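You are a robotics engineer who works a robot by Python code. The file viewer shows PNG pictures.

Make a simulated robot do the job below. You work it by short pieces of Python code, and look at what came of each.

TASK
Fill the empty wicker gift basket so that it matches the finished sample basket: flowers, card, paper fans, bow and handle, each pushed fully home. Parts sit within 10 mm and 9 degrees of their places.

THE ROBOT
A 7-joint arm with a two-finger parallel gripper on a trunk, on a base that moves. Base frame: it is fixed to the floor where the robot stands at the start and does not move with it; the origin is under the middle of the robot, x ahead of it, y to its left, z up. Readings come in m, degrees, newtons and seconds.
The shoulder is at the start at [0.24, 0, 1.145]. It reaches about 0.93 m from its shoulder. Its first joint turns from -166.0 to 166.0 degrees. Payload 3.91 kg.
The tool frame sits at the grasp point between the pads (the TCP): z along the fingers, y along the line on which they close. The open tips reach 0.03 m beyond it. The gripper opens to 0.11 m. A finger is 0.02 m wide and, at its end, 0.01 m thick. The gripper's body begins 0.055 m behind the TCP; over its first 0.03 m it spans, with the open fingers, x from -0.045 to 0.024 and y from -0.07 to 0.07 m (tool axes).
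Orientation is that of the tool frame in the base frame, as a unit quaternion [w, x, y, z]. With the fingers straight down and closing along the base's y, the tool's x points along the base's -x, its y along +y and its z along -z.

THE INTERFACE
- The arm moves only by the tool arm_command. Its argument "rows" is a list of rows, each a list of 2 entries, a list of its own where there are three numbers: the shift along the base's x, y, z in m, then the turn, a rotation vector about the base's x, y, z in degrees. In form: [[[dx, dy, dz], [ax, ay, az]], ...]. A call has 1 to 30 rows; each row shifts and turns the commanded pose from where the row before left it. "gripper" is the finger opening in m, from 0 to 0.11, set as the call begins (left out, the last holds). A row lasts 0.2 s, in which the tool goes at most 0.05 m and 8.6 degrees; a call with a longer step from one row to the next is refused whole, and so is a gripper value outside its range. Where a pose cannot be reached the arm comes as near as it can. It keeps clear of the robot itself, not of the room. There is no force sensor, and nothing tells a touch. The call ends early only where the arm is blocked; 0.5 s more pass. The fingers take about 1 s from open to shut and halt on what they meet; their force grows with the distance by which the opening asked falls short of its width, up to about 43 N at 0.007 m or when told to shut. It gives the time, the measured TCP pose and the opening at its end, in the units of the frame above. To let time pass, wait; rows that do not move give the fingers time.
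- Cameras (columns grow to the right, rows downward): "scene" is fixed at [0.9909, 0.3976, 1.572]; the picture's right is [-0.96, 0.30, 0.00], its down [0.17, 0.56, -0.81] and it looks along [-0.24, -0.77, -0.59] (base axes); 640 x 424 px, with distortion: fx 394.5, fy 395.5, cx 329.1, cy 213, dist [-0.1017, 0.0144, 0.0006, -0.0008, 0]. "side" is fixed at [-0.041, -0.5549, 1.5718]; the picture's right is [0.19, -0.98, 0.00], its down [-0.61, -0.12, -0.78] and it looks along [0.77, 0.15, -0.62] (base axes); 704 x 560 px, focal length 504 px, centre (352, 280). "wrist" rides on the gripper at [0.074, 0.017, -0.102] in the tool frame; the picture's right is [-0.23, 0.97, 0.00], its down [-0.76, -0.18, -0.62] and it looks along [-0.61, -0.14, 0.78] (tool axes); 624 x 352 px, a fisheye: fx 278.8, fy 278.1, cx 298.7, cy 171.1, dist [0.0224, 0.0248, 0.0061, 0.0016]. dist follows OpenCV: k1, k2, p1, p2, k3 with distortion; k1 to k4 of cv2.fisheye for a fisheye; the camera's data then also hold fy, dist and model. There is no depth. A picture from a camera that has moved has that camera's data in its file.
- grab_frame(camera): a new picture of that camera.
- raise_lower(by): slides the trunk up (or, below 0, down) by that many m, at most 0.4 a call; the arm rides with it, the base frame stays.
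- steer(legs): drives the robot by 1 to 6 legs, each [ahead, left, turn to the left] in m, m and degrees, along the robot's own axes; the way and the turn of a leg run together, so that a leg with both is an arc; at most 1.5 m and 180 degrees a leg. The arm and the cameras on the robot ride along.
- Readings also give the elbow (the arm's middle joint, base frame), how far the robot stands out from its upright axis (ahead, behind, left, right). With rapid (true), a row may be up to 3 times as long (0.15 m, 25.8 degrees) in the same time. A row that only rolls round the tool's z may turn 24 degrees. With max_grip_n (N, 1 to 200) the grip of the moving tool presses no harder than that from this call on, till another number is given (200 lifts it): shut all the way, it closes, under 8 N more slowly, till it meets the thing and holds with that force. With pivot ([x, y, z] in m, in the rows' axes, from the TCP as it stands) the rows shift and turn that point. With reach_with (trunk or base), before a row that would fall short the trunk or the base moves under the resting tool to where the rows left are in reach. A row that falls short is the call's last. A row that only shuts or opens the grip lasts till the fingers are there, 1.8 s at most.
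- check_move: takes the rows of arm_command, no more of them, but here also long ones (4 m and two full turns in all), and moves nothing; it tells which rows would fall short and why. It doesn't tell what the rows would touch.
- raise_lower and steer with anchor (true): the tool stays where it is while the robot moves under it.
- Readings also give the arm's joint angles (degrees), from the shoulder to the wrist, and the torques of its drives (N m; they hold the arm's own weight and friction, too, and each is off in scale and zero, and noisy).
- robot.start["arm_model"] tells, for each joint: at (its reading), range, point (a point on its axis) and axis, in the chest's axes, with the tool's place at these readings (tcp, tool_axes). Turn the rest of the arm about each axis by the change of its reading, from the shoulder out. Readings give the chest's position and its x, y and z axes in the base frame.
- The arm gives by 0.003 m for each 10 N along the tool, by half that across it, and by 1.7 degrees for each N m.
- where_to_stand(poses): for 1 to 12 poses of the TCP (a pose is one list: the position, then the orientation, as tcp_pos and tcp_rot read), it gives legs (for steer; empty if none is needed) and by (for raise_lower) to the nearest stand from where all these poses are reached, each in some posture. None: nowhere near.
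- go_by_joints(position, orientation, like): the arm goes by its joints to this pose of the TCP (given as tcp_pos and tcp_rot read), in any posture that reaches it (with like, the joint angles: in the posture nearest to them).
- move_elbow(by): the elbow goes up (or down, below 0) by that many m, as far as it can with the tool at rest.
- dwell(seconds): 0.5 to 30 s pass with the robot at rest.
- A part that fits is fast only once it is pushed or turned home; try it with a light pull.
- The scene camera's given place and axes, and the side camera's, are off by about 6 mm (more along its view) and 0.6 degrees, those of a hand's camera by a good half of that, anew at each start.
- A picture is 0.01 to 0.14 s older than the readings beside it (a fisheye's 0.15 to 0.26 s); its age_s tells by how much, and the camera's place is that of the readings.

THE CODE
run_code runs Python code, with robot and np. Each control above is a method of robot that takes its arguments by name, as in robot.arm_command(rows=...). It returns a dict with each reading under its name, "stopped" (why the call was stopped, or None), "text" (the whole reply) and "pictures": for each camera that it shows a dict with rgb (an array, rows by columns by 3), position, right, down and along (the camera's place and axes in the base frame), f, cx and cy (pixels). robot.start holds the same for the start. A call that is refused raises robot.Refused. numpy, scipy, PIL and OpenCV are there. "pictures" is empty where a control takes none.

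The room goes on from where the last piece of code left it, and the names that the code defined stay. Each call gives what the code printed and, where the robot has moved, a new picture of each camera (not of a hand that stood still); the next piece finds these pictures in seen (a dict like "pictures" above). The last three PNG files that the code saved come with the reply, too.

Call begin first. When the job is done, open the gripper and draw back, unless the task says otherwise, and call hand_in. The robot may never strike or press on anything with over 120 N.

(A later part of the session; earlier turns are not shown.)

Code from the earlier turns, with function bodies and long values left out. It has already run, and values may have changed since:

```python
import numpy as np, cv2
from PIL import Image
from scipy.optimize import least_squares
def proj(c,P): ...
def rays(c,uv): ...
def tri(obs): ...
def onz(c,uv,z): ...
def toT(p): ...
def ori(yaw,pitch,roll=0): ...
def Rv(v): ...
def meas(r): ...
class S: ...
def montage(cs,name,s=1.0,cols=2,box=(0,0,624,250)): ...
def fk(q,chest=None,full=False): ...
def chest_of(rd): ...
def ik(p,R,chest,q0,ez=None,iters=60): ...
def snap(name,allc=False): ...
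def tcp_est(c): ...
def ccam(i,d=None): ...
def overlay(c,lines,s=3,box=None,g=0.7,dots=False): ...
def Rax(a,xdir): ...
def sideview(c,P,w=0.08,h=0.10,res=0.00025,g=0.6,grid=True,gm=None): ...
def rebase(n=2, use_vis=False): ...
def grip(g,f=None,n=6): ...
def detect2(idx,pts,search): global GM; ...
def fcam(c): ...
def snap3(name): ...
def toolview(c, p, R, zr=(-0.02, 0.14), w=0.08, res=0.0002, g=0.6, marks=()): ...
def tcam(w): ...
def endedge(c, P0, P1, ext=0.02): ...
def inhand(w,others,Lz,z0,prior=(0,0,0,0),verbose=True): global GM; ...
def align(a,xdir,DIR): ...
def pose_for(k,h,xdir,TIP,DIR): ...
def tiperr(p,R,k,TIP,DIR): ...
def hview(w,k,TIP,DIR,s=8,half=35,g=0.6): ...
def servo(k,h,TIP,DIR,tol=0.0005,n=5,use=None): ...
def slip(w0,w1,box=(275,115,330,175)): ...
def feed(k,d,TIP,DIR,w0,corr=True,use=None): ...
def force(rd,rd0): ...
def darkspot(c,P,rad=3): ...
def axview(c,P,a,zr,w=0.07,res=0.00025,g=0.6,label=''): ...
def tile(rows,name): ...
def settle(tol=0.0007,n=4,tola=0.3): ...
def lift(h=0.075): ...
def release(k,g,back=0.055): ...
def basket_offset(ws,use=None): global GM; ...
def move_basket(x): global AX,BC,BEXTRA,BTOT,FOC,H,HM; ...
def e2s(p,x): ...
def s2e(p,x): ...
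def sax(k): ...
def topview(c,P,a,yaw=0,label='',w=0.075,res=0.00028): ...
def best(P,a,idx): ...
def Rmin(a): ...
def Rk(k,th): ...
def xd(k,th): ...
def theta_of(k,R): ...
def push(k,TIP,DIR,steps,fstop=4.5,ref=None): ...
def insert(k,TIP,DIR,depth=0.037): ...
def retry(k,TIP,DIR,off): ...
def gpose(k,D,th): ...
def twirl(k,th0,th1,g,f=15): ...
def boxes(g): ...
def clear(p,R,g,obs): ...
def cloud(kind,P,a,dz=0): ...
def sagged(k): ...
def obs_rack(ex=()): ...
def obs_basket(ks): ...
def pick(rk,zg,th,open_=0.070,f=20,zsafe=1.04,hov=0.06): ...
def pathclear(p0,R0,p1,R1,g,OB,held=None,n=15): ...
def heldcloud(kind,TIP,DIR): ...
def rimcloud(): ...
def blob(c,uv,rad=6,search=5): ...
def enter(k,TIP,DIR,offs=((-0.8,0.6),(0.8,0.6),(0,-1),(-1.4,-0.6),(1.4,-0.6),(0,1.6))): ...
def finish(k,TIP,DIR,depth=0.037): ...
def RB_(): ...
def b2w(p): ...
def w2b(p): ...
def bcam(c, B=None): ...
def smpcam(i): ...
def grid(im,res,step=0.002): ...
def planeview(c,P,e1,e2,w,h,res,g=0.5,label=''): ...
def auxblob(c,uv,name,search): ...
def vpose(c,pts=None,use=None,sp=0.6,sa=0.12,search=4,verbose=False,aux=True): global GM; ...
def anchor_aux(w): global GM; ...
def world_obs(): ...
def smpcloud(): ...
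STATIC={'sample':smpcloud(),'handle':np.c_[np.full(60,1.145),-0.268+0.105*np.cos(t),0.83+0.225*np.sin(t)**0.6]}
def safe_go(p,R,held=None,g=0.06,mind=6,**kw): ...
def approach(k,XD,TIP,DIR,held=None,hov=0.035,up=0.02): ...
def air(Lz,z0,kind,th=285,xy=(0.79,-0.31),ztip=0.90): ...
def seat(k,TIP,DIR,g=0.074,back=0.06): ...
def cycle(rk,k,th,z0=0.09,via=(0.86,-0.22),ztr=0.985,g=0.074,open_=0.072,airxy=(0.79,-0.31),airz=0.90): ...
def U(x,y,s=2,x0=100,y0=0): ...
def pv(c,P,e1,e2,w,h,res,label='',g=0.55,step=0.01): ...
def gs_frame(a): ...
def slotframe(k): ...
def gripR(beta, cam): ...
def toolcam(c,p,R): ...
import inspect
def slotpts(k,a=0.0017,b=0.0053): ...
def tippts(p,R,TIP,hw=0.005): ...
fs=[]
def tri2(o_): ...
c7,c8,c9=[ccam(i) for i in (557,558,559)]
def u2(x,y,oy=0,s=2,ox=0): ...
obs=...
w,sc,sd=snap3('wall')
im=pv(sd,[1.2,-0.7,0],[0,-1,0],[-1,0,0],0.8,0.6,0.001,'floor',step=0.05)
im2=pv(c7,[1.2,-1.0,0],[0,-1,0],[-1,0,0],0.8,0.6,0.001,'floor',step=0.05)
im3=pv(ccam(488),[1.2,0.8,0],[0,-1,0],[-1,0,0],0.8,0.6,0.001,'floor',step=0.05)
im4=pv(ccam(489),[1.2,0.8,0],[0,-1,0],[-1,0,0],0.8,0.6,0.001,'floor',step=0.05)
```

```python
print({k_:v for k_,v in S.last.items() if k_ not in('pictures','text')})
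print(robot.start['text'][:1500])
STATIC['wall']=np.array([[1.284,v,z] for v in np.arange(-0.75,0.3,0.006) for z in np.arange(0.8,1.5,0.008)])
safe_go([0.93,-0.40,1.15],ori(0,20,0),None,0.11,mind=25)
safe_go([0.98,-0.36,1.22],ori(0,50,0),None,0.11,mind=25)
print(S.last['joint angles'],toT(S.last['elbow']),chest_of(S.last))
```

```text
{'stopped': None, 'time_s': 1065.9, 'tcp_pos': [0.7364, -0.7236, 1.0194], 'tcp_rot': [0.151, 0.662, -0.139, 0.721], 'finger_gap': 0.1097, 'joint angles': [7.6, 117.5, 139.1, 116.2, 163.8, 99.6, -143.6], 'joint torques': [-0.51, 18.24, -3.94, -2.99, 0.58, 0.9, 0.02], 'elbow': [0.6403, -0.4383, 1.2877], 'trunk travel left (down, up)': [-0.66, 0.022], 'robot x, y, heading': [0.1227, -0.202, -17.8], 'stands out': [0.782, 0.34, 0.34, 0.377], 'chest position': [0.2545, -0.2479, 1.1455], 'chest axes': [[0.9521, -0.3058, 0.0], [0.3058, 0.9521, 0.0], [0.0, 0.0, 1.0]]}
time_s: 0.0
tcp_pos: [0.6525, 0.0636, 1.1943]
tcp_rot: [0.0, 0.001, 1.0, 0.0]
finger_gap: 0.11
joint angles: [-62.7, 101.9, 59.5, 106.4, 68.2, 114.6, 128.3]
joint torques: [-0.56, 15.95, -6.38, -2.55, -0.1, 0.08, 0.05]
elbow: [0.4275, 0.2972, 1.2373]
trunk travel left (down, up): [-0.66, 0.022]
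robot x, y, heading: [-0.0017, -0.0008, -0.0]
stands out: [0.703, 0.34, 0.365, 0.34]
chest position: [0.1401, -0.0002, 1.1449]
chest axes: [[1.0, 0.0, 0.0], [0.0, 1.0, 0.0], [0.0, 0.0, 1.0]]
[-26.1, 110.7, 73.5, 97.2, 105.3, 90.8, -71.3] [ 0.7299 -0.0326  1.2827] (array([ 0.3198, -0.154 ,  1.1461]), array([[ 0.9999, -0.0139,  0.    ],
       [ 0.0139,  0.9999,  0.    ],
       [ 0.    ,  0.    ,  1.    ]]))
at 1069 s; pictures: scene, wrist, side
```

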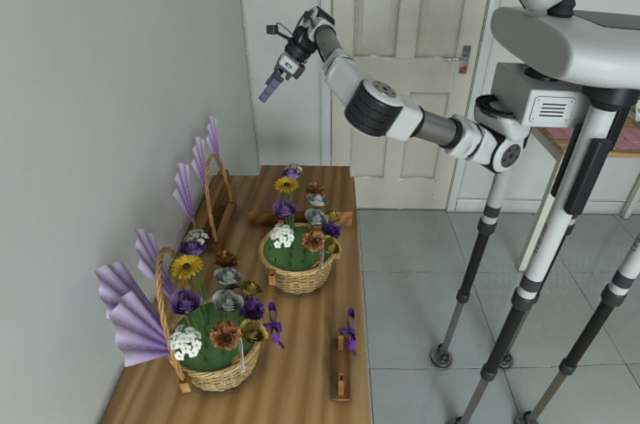

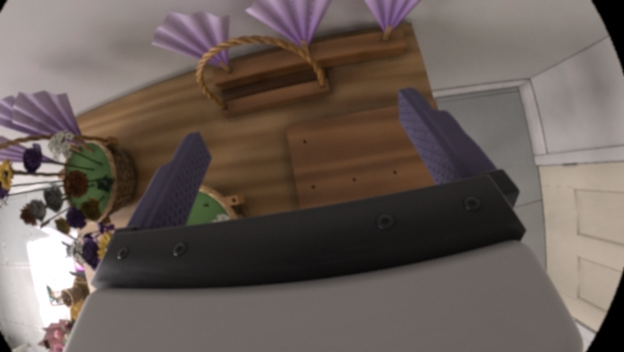

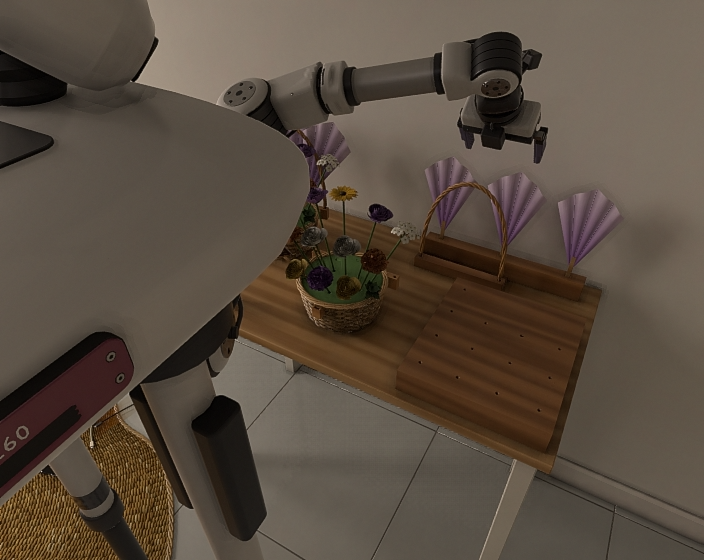

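```python
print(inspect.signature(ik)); 
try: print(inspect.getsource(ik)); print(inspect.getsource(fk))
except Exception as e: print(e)
ch=chest_of(S.last); q0=np.array(S.last['joint angles'])
def Rfan(tilt,cam=1,beta=0,yaw=0): return Rv([0,0,yaw])@Rv([0,-tilt,0])@gripR(beta,cam)
print(Rfan(5))
for d,e in ((0.17,0),(0.17,-0.08),(0.19,-0.05)):
    c2=(ch[0]+[d,e,0],ch[1]); print(d,e)
    for cam in (1,-1):
      for nme,p,R in [('f1',[1.2,-0.204,1.05],Rfan(4,cam)),('f3',[1.2,-0.524,1.05],Rfan(4,cam)),('f3up',[1.18,-0.524,1.13],Rfan(6,cam))]+[(k_,slotframe(k_)[0]+slotframe(k_)[1][:,2]*hh_,slotframe(k_)[1]@gripR(0,cam)) for k_ in('AL','AC','AR') for hh_ in (0.2,0.27)]:
        print('  ',cam,nme,np.round(p,3),ik(np.array(p),R,c2,q0,1.3))
```

```text
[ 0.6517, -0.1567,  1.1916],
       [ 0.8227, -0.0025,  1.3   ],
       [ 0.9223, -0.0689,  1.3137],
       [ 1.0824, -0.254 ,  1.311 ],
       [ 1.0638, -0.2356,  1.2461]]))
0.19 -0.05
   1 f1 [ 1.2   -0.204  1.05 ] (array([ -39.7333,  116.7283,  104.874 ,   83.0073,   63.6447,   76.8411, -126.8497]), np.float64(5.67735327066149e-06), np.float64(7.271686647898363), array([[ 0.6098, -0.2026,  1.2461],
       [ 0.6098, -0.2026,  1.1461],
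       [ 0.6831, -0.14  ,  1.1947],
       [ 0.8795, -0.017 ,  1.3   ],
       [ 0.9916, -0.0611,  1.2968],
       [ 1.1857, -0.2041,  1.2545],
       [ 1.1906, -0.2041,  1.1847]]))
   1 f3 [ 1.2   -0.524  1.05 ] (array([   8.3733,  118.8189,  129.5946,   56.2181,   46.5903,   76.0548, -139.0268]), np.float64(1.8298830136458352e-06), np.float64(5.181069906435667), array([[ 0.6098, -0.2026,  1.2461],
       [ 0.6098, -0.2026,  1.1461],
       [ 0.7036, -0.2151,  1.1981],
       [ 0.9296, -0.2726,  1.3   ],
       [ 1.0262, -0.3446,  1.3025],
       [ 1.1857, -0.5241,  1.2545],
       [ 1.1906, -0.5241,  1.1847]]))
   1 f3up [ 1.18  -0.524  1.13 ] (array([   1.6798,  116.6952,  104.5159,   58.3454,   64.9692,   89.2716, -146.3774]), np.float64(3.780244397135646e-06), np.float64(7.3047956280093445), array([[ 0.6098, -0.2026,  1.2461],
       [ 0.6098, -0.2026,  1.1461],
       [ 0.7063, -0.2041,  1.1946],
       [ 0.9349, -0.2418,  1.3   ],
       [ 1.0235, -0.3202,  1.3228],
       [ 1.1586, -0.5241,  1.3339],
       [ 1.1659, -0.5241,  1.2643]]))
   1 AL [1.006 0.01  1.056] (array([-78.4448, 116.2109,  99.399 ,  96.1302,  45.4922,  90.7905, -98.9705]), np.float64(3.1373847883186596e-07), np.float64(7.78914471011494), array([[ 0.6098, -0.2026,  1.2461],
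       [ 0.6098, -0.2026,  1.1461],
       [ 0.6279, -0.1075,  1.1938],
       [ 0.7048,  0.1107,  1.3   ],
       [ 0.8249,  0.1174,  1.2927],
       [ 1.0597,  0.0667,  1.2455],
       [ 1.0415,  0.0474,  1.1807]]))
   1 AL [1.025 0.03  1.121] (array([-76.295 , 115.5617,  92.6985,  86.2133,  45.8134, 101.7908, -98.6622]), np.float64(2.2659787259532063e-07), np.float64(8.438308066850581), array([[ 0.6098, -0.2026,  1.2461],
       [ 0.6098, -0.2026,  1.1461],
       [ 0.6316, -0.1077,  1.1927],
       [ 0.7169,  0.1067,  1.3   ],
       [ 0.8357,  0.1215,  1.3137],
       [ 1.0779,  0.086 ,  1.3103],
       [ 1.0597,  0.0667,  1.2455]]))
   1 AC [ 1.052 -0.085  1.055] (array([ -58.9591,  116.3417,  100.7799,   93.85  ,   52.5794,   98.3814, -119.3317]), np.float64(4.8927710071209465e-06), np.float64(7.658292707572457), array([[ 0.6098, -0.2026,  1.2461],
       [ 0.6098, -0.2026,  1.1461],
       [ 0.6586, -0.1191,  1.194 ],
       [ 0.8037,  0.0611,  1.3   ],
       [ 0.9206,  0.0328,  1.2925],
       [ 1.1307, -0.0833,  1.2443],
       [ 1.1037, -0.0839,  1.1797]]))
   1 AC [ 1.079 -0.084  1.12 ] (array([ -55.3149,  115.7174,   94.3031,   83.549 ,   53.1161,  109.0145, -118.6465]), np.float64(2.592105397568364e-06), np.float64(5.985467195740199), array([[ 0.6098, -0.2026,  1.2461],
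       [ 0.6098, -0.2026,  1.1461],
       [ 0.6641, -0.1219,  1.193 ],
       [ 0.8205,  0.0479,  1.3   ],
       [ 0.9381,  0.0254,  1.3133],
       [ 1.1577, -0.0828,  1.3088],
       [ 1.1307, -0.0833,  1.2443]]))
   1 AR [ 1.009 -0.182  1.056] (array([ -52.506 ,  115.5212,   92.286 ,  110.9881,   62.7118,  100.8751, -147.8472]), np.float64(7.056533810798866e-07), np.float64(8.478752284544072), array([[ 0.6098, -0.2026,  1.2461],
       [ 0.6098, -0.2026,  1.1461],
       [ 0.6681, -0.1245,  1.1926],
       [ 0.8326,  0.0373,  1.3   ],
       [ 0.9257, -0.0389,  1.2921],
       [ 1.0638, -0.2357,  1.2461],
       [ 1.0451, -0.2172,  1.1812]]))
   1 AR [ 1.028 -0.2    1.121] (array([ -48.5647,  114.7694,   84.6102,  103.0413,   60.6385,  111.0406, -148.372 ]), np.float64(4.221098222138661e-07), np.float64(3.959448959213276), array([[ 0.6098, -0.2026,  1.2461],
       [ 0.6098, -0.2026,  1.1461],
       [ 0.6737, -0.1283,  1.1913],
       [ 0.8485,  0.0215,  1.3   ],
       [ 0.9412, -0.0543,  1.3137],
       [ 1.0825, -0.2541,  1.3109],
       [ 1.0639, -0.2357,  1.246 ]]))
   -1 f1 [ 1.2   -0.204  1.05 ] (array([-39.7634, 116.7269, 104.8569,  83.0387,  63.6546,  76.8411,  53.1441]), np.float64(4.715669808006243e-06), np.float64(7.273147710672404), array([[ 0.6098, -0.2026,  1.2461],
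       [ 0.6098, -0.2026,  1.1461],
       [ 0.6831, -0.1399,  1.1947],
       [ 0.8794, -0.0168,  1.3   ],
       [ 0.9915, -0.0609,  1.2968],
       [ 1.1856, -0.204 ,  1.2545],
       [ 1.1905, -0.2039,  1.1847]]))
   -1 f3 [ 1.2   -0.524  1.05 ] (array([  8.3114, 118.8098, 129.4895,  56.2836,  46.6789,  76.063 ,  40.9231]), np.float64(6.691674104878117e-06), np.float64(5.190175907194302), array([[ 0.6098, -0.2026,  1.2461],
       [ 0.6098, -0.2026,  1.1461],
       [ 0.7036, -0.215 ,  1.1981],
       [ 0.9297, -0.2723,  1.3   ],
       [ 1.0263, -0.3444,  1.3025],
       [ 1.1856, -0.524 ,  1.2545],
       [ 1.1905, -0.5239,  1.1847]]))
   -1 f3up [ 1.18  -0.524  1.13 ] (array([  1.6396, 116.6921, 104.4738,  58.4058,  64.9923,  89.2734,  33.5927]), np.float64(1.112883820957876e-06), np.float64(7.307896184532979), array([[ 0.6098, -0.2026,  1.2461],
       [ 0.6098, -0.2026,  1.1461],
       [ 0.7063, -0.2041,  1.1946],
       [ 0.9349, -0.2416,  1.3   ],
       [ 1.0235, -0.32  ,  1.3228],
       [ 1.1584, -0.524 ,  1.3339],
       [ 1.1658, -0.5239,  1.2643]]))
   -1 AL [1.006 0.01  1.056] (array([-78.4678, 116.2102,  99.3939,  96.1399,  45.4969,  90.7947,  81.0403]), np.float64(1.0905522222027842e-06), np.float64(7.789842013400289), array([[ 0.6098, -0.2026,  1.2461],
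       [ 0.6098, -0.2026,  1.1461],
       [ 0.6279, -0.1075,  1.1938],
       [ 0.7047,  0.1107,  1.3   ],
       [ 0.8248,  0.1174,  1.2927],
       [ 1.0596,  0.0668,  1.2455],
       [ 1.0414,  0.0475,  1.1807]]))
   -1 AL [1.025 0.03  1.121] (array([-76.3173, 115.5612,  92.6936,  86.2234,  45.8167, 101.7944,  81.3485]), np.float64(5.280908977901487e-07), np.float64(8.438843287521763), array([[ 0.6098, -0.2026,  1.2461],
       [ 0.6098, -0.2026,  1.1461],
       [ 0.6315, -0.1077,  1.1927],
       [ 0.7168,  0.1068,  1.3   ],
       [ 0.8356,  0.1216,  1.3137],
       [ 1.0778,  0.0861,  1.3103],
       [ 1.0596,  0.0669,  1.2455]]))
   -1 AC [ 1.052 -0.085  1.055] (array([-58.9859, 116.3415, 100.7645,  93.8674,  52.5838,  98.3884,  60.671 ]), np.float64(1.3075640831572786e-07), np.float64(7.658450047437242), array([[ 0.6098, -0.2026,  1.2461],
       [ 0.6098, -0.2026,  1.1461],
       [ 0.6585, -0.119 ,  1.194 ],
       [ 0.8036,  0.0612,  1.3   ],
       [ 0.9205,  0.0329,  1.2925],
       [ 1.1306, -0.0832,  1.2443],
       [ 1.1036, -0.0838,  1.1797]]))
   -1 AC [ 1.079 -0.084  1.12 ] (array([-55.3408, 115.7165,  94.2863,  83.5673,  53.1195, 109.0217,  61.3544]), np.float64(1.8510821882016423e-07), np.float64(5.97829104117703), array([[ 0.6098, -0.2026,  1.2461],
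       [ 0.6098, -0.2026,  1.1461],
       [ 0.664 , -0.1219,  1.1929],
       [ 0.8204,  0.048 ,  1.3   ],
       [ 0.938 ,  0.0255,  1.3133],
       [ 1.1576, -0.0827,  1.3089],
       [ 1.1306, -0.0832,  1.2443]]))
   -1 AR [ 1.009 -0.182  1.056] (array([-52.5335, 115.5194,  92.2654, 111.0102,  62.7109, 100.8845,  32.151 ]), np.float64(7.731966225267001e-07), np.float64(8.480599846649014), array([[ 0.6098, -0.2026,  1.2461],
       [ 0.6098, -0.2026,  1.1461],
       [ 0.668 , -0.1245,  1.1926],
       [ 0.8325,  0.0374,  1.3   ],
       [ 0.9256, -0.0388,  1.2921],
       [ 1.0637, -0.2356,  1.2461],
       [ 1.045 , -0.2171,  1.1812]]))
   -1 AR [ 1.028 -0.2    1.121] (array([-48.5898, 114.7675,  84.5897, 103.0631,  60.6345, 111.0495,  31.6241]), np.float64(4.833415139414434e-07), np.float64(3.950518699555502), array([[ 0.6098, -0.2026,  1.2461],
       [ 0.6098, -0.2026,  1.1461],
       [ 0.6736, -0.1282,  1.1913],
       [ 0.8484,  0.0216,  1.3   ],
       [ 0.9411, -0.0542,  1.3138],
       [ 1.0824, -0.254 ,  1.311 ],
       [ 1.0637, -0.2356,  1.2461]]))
at 1069 s; pictures: none, as the robot has not moved
```

```python
S.last=robot.steer(legs=[[0.17,-0.05,0]],anchor=True); print(S.last['text'][:700])
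S.p,S.R=meas(S.last); print(S.p,chest_of(S.last)[0])
def fancloud(o,F,top=0.225):
    # o: slot mouth, F: (n,w,a); top: peak height over the mouth
    pts=[]
    ap=top-0.2
    for ang in np.radians(np.linspace(-24,24,17)):
        for r in np.linspace(0.01,0.2 if abs(ang)<0.3 else 0.19,24):
            for dn in (-1,1): pts.append([dn*0.008*r/0.2,r*np.sin(ang),ap+r*np.cos(ang)])
    for z in np.linspace(0,0.05,10): pts.append([0,0,z])
    return np.array(pts)@F.T+o
RF={1:np.array([1.2185,-0.204,0.831]),2:np.array([1.218,-0.364,0.831]),3:np.array([1.2176,-0.524,0.831])}
for i,o_ in RF.items(): STATIC['fan%d'%i]=fancloud(o_,Rv([0,1.5,0]))
STATIC['handle']=np.vstack([STATIC['handle']+[d,0,0] for d in (-0.005,0.005)])
fs=[]
for p,R in (([1.05,-0.40,1.13],ori(0,20,0)),([1.10,-0.44,1.07],ori(0,5,0))):
    try:
        safe_go(p,R,None,0.11,mind=20); w=snap('fanrack'); fs.append(w); print(w['i'],w['rd']['joint angles'],np.round(toT(w['rd']['elbow']),2))
    except RuntimeError as e: print(e); break
montage(fs,'a.png',s=2.5,cols=1,box=(0,0,624,270))
```

```text
time_s: 1073.7
tcp_pos: [0.8185, -0.6571, 1.2177]
tcp_rot: [0.058, 0.928, -0.152, 0.336]
finger_gap: 0.1097
joint angles: [-40.1, 111.7, 58.3, 127.6, 93.9, 100.8, -88.8]
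joint torques: [-0.25, 12.11, -5.31, -4.86, 0.7, 0.03, -0.01]
elbow: [0.8162, -0.2816, 1.2969]
trunk travel left (down, up): [-0.661, 0.022]
robot x, y, heading: [0.2704, -0.3024, -18.2]
stands out: [0.656, 0.34, 0.34, 0.34]
chest position: [0.4048, -0.3472, 1.1455]
chest axes: [[0.9516, -0.3073, -0.0002], [0.3073, 0.9516, 0.0001], [0.0002, -0.0001, 1.0]]
[ 0.9853 -0.3617  1.2177] [ 0.4944 -0.2     1.1455]
563 [-31.6, 109.6, 87.5, 136.0, 141.9, 97.5, -105.8] [ 0.9  -0.05  1.27]
564 [-17.1, 111.0, 112.3, 126.0, 163.9, 98.4, -121.2] [ 0.93 -0.12  1.26]
at 1078 s; pictures: scene, wrist, side, a.png
```

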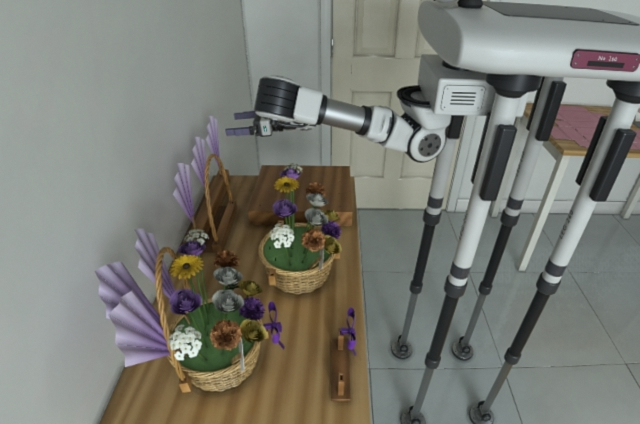

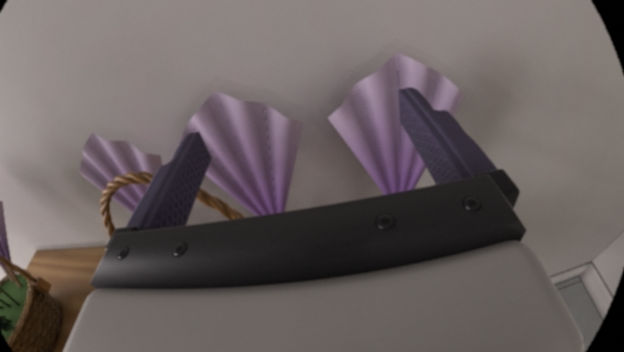

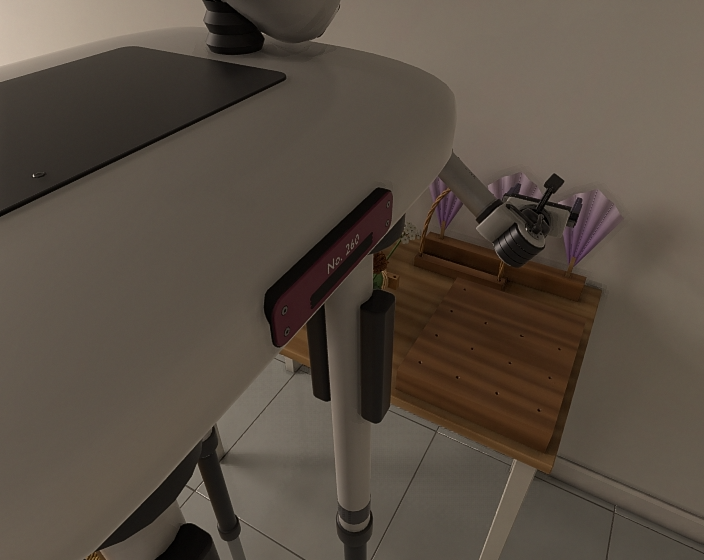

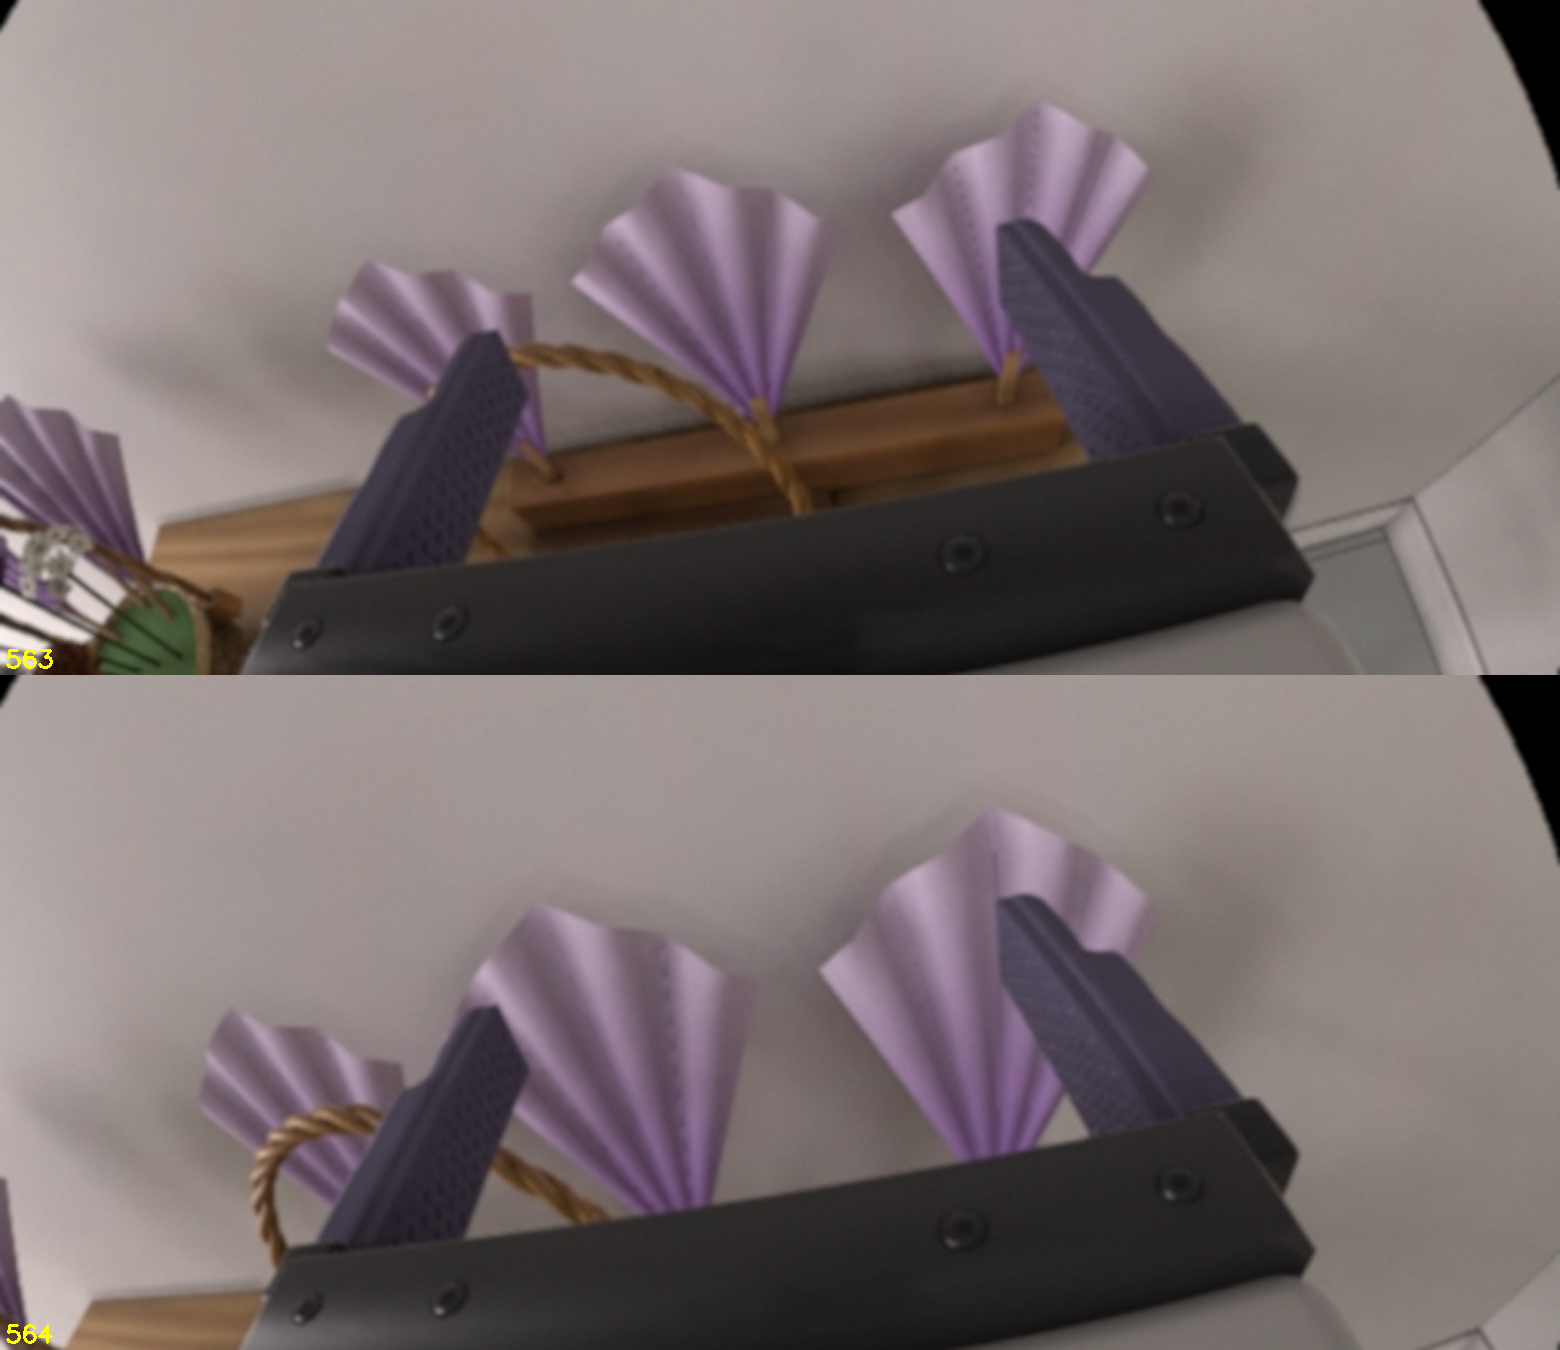

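```python
safe_go([1.05,-0.42,1.13],ori(0,20,0),None,0.11,mind=18)
safe_go([1.06,-0.36,1.19],ori(0,55,0),None,0.11,mind=25)
safe_go([1.10,-0.25,1.19],Rfan(20),None,0.07,mind=25,gripper=0.07)
fs=[]
for p,R in (([1.17,-0.204,1.15],Rfan(14)),([1.205,-0.204,1.115],Rfan(14)),([1.205,-0.12,1.115],Rfan(14))):
    try:
        print(clear(np.array(p),R,0.07,world_obs()))
        safe_go(p,R,None,0.07,mind=18); w=snap('fantop'); fs.append(w); print(w['i'],w['rd']['joint angles'],np.round(toT(w['rd']['elbow']),2))
    except RuntimeError as e: print(e); break
montage(fs,'a.png',s=2.5,cols=1,box=(0,0,624,250))
```

```text
(np.float64(59.5), 'wall', 0)
565 [-44.1, 101.8, 71.4, 88.8, 88.6, 99.1, -135.4] [0.87 0.02 1.23]
(np.float64(24.4), 'wall', 0)
566 [-40.9, 99.6, 75.1, 83.2, 91.8, 95.8, -132.2] [0.88 0.01 1.21]
(np.float64(24.4), 'wall', 0)
567 [-48.1, 97.0, 73.2, 82.1, 93.4, 96.2, -123.4] [0.85 0.05 1.2 ]
at 1090 s; pictures: scene, wrist, side, a.png
```

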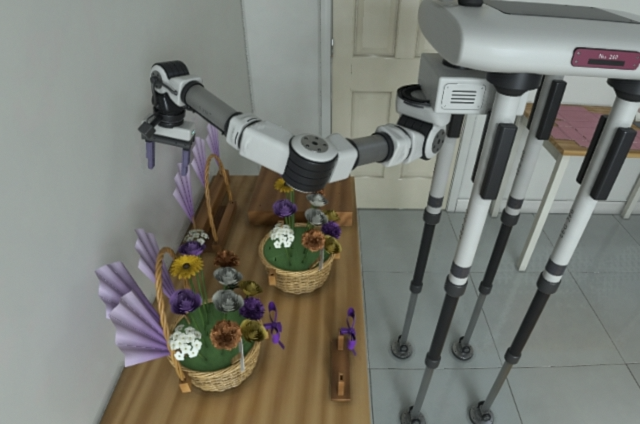

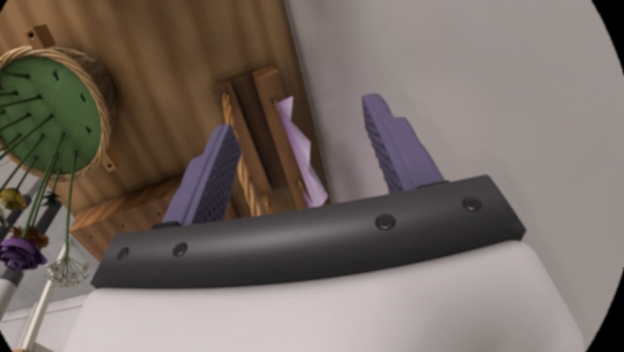

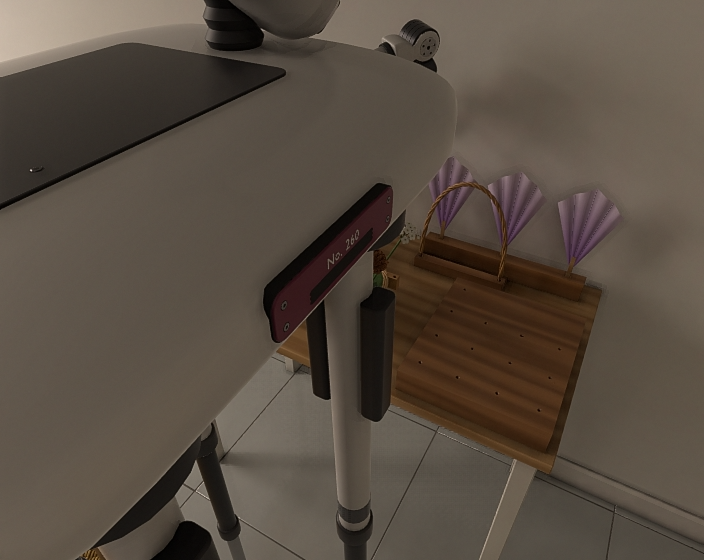

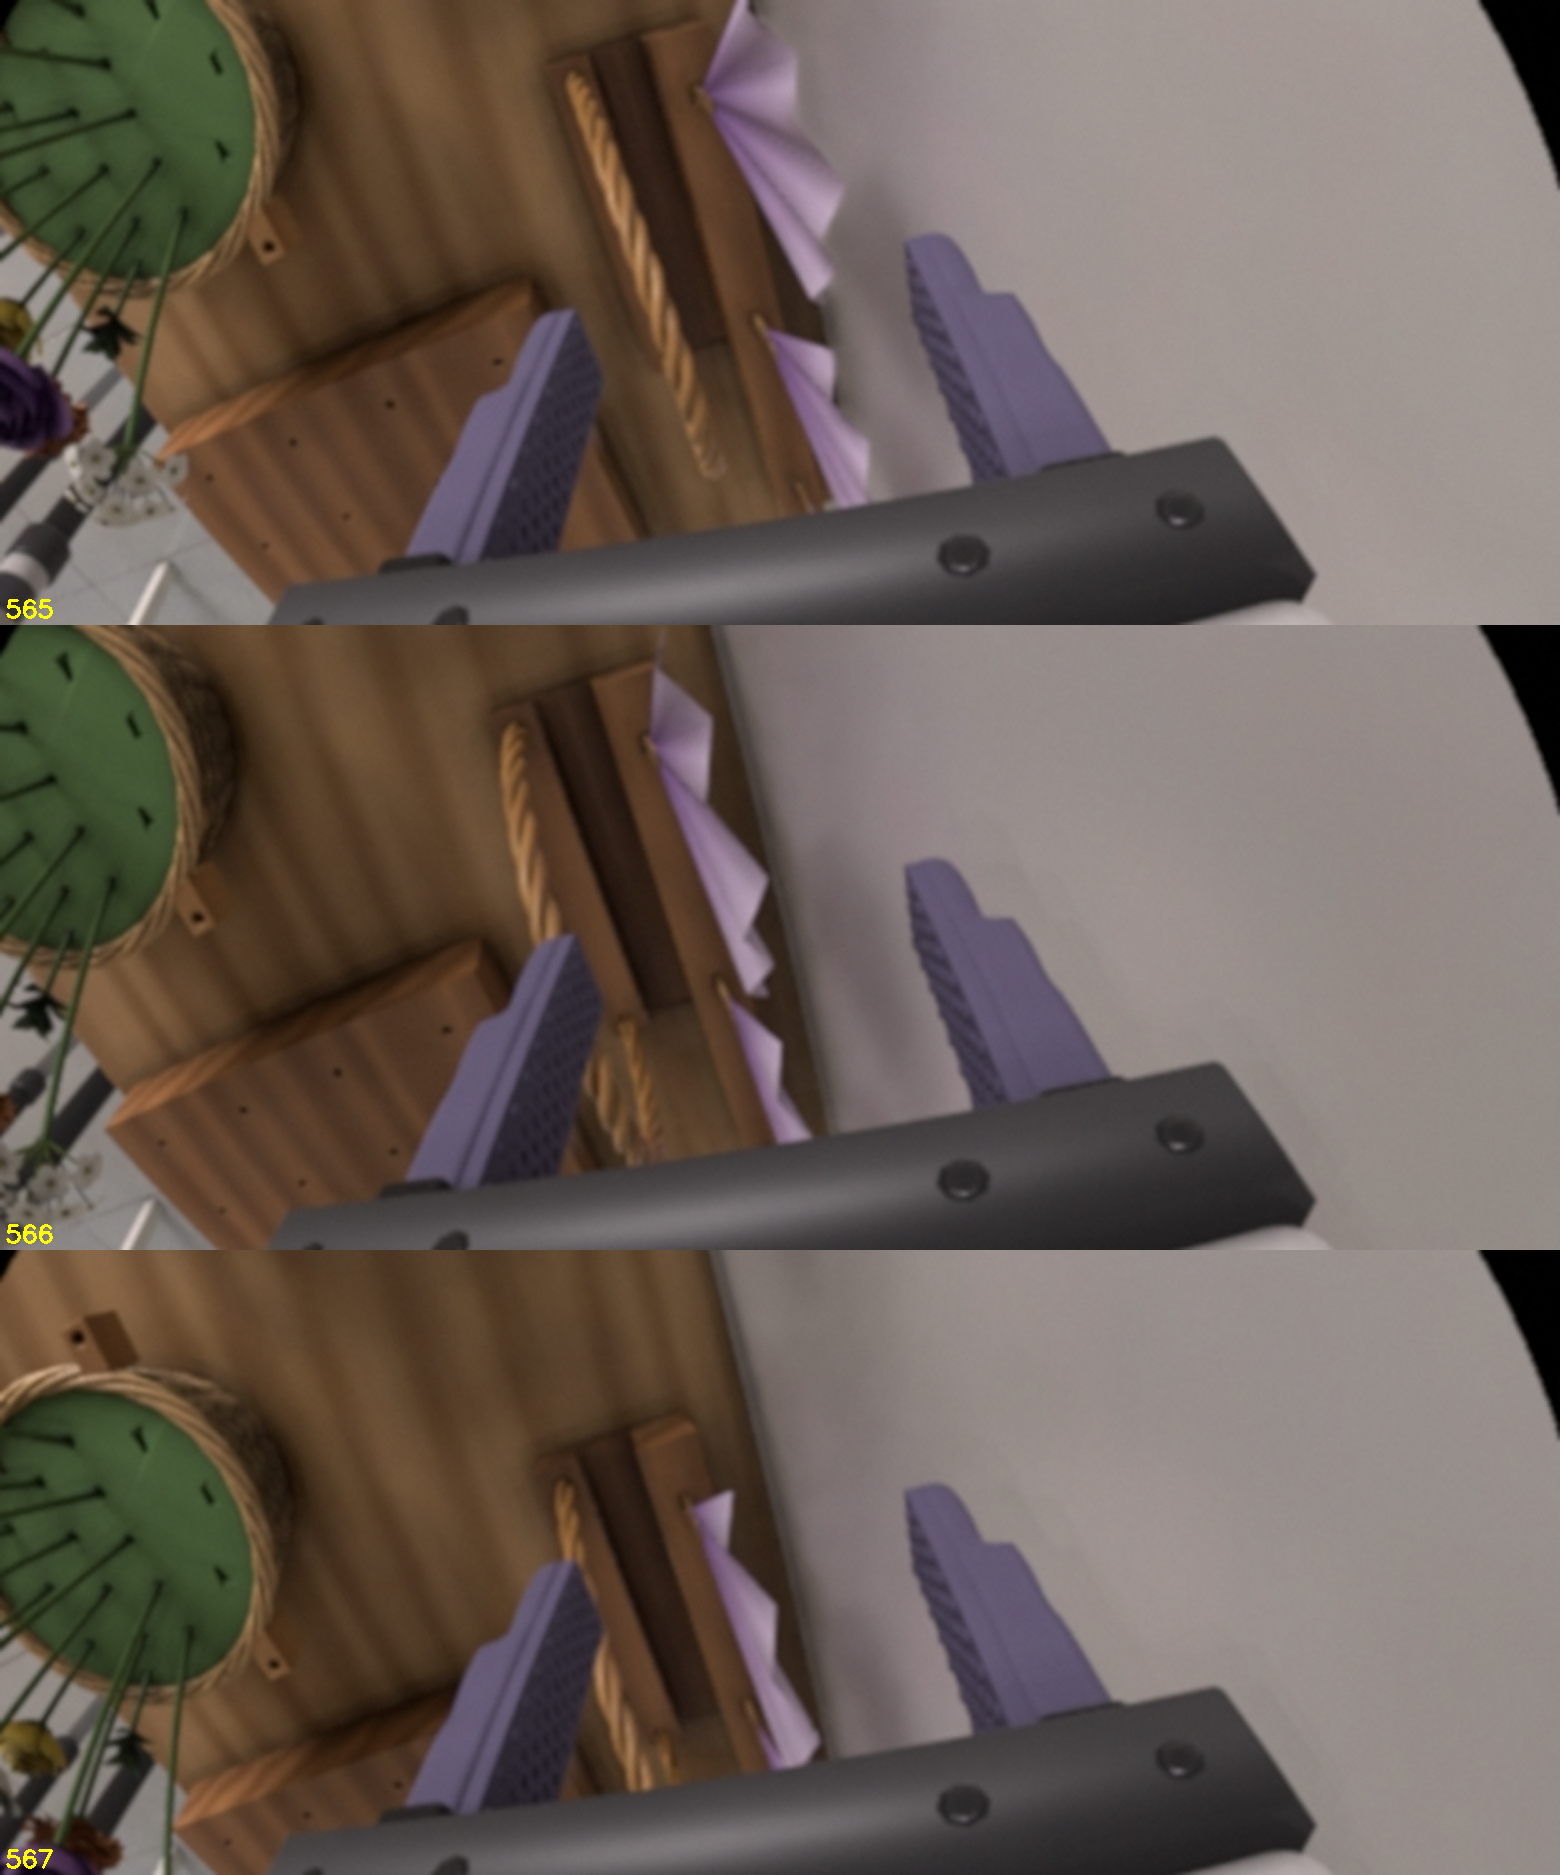

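```python
a,b,c,d,e=[ccam(i) for i in (565,566,567,563,564)]
s=2.5
V={0:[(c,u2(733,1490,1250,s)),(d,u2(328,345,0,s)),(e,u2(200,1105,675,s))],
2:[(a,u2(797,65,0,s)),(b,u2(713,716,625,s)),(c,u2(777,1607,1250,s))],
3:[(a,u2(797,110,0,s)),(b,u2(707,803,625,s)),(c,u2(775,1665,1250,s))],
4:[(a,u2(845,187,0,s)),(b,u2(768,879,625,s)),(c,u2(820,1740,1250,s)),(d,u2(370,261,0,s)),(e,u2(233,1008,675,s))],
5:[(a,u2(822,247,0,s)),(b,u2(750,930,625,s))],
6:[(a,u2(833,277,0,s)),(b,u2(772,965,625,s)),(d,u2(455,270,0,s)),(e,u2(316,1028,675,s))],
8:[(b,u2(768,992,625,s)),(d,u2(531,293,0,s)),(e,u2(402,1063,675,s))],
1:[(b,u2(655,667,625,s)),(c,u2(725,1547,1250,s))],
'foot':[(a,u2(698,92,0,s)),(b,u2(646,739,625,s)),(c,u2(686,1502,1250,s)),(d,u2(556,479,0,s)),(c7,u2(585,214)),(c8,u2(499,851,540))]}
for n,o_ in V.items(): print(n,tri2(o_))
print('corner',tri2([(c7,u2(1078,238)),(c8,u2(1133,953,540)),(d,u2(1413,497,0,s)),(e,u2(1478,1328,675,s))]))
for i in (565,566,567): vpose(S.shots[i],verbose=True)
ims=[pv(q,[1.2185,-0.204,0.831],[0,-1,0],[-1,0,0],0.06,0.06,0.00015,'rack',step=0.005) for q in (a,b,c,d)]
ims2=[pv(q,[1.2185,-0.204,0.87],[0,-1,0],[0,0,-1],0.06,0.12,0.0002,'rack',step=0.005) for q in (c7,c8,d)]+[pv(q,[1.2176,-0.524,0.87],[0,-1,0],[0,0,-1],0.06,0.12,0.0002,'rack',step=0.005) for q in (c9,d)]
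tile([ims,ims2],'a.png')
```

```text
0 (array([ 1.2227, -0.1342,  1.0113]), 1.06)
2 (array([ 1.2229, -0.166 ,  1.0354]), 1.05)
3 (array([ 1.2161, -0.183 ,  1.043 ]), 2.51)
4 (array([ 1.223 , -0.2049,  1.058 ]), 0.52)
5 (array([ 1.2184, -0.2311,  1.034 ]), 0.9)
6 (array([ 1.2211, -0.2437,  1.0359]), 0.48)
8 (array([ 1.2226, -0.272 ,  1.0057]), 0.4)
1 (array([ 1.2137, -0.1495,  1.0168]), 0.13)
foot (array([ 1.2164, -0.2023,  0.8325]), 0.88)
corner (array([ 1.2905, -1.5014,  0.0661]), 0.24)
marks ['SR'] corr [-0.   -0.38  0.06 -0.07  0.01  0.06] rms 0.51
marks ['SR'] corr [ 0.29 -0.08 -0.19 -0.02 -0.08  0.01] rms 0.45
marks ['SL', 'SR'] corr [ 0.03 -0.09 -0.03  0.01 -0.01  0.05] rms 0.39
at 1090 s; pictures: a.png
```

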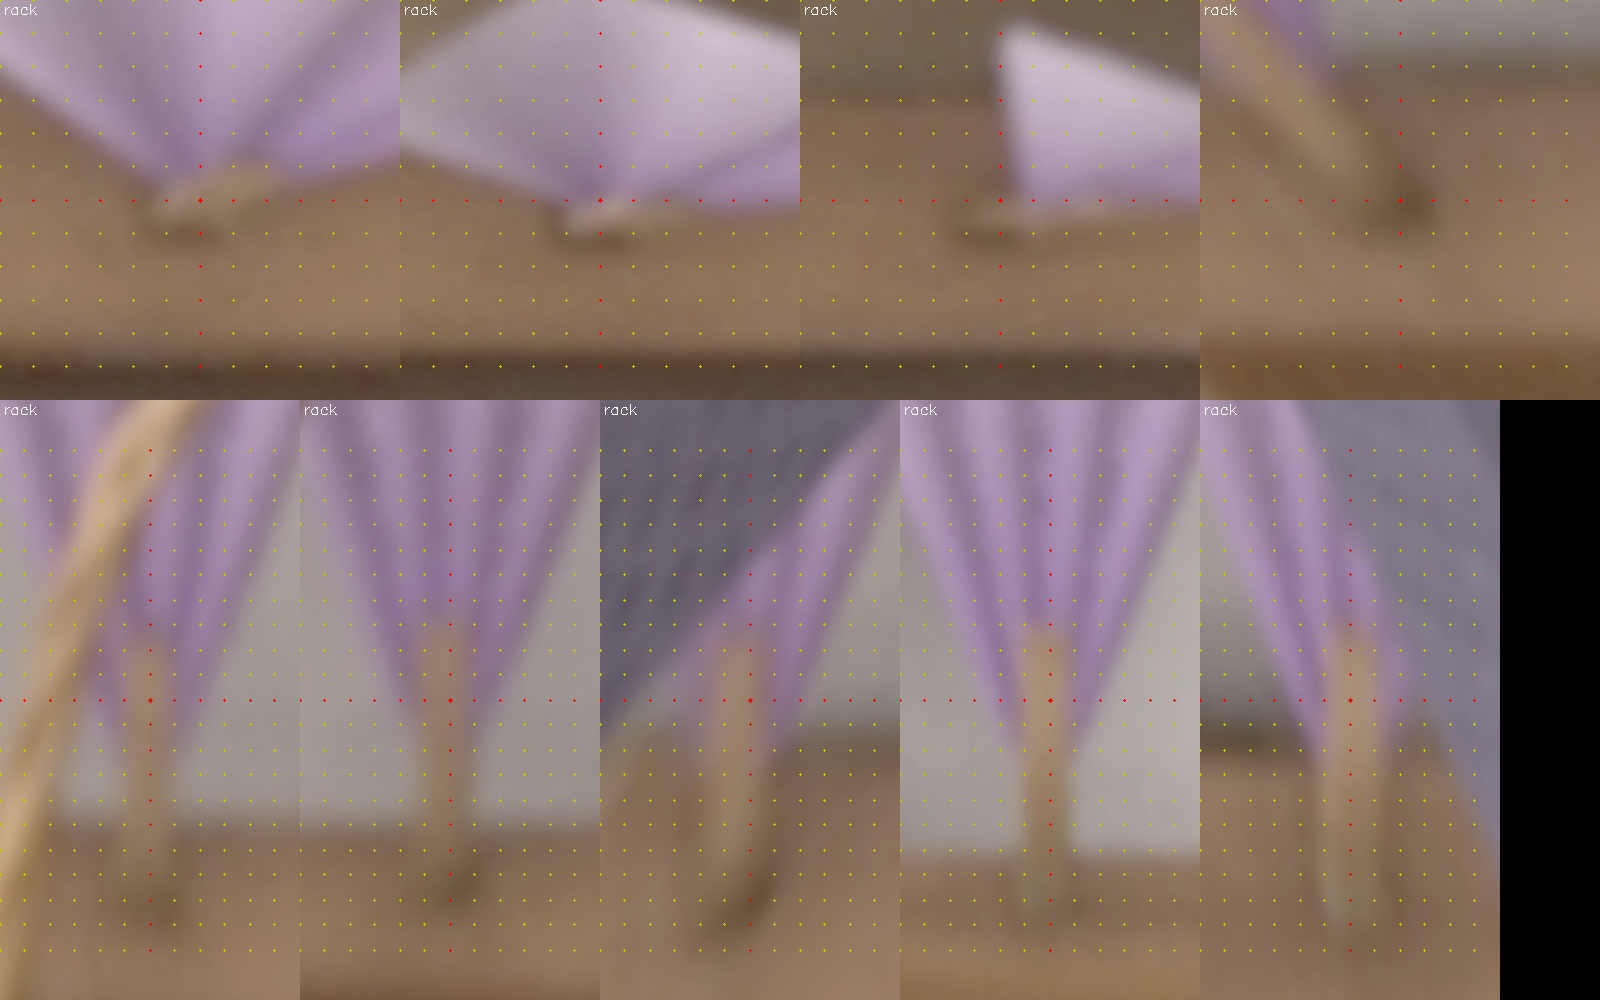

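```python
tc=tcam(S.shots[567])
for uv in ((487.5,175.5),(526,231),(116.5,234),(92,287),(524,241),(582,345),(90,292),(66,345)):
    r_=rays(tc,[uv])[0]
    print(uv,[np.round((tc['position']+r_*(x_-tc['position'][0])/r_[0])*1e3,1) for x_ in (0.024,0.02,0.015)], 'z=-55',np.round((tc['position']+r_*(-0.055-tc['position'][2])/r_[2])*1e3,1))
# wall corner line on the plane v=-1.495
ims=[pv(ccam(i),[1.287,-1.495,0.45],[-1,0,0],[0,0,-1],0.3,1.0,0.0012,str(i),step=0.02) for i in (557,558,559,563,564)]
ims.append(pv(fcam(S.shots[561]) if S.shots[561]['cam']=='scene' else sc,[1.287,-1.495,0.45],[-1,0,0],[0,0,-1],0.3,1.0,0.0012,'scene',step=0.02))
tile([ims],'a.png')
w,sc,sd=snap3('x'); p_,R_=tcp_est(w)
B_=boxes(0.07); L=[]
for bx in B_[:4]:
    cs=np.array([[x,y,z] for x in bx[0] for y in bx[1] for z in bx[2]]); L.append(cs@R_.T+p_)
Image.fromarray(overlay(sc,L,s=7,box=(120,50,230,185))).save('b.png')
```

```text
(487.5, 175.5) [array([ 24. ,  53.7, -59.1]), array([ 20. ,  56.8, -55.2]), array([ 15. ,  60.7, -50.4])] z=-55 [ 19.8  57.  -55. ]
(526, 231) [array([ 24. ,  53.7, -76.9]), array([ 20. ,  56.8, -74.6]), array([ 15. ,  60.7, -71.6])] z=-55 [-13.3  82.9 -55. ]
(116.5, 234) [array([ 24. , -50.8, -58.7]), array([ 20. , -56.7, -54.8]), array([ 15. , -64. , -49.9])] z=-55 [ 20.2 -56.4 -55. ]
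(92, 287) [array([ 24. , -49.8, -77.7]), array([ 20. , -55.7, -75.4]), array([ 15. , -62.9, -72.5])] z=-55 [ -15.7 -107.6  -55. ]
(524, 241) [array([ 24. ,  51.9, -79. ]), array([ 20. ,  54.9, -76.8]), array([ 15. ,  58.6, -74.1])] z=-55 [-20.2  84.8 -55. ]
(582, 345) [array([  24. ,   51.8, -100.5]), array([  20. ,   54.8, -100.2]), array([ 15. ,  58.5, -99.8])] z=-55 [-565.   489.3  -55. ]
(90, 292) [array([ 24. , -49.7, -79.2]), array([ 20. , -55.5, -77.1]), array([ 15. , -62.7, -74.4])] z=-55 [ -21.1 -115.1  -55. ]
(66, 345) [array([ 24. , -49.9, -94.3]), array([ 20. , -55.7, -93.5]), array([ 15. , -62.9, -92.4])] z=-55 [-161.7 -319.8  -55. ]
at 1091 s; pictures: scene, wrist, side, a.png, b.png
```

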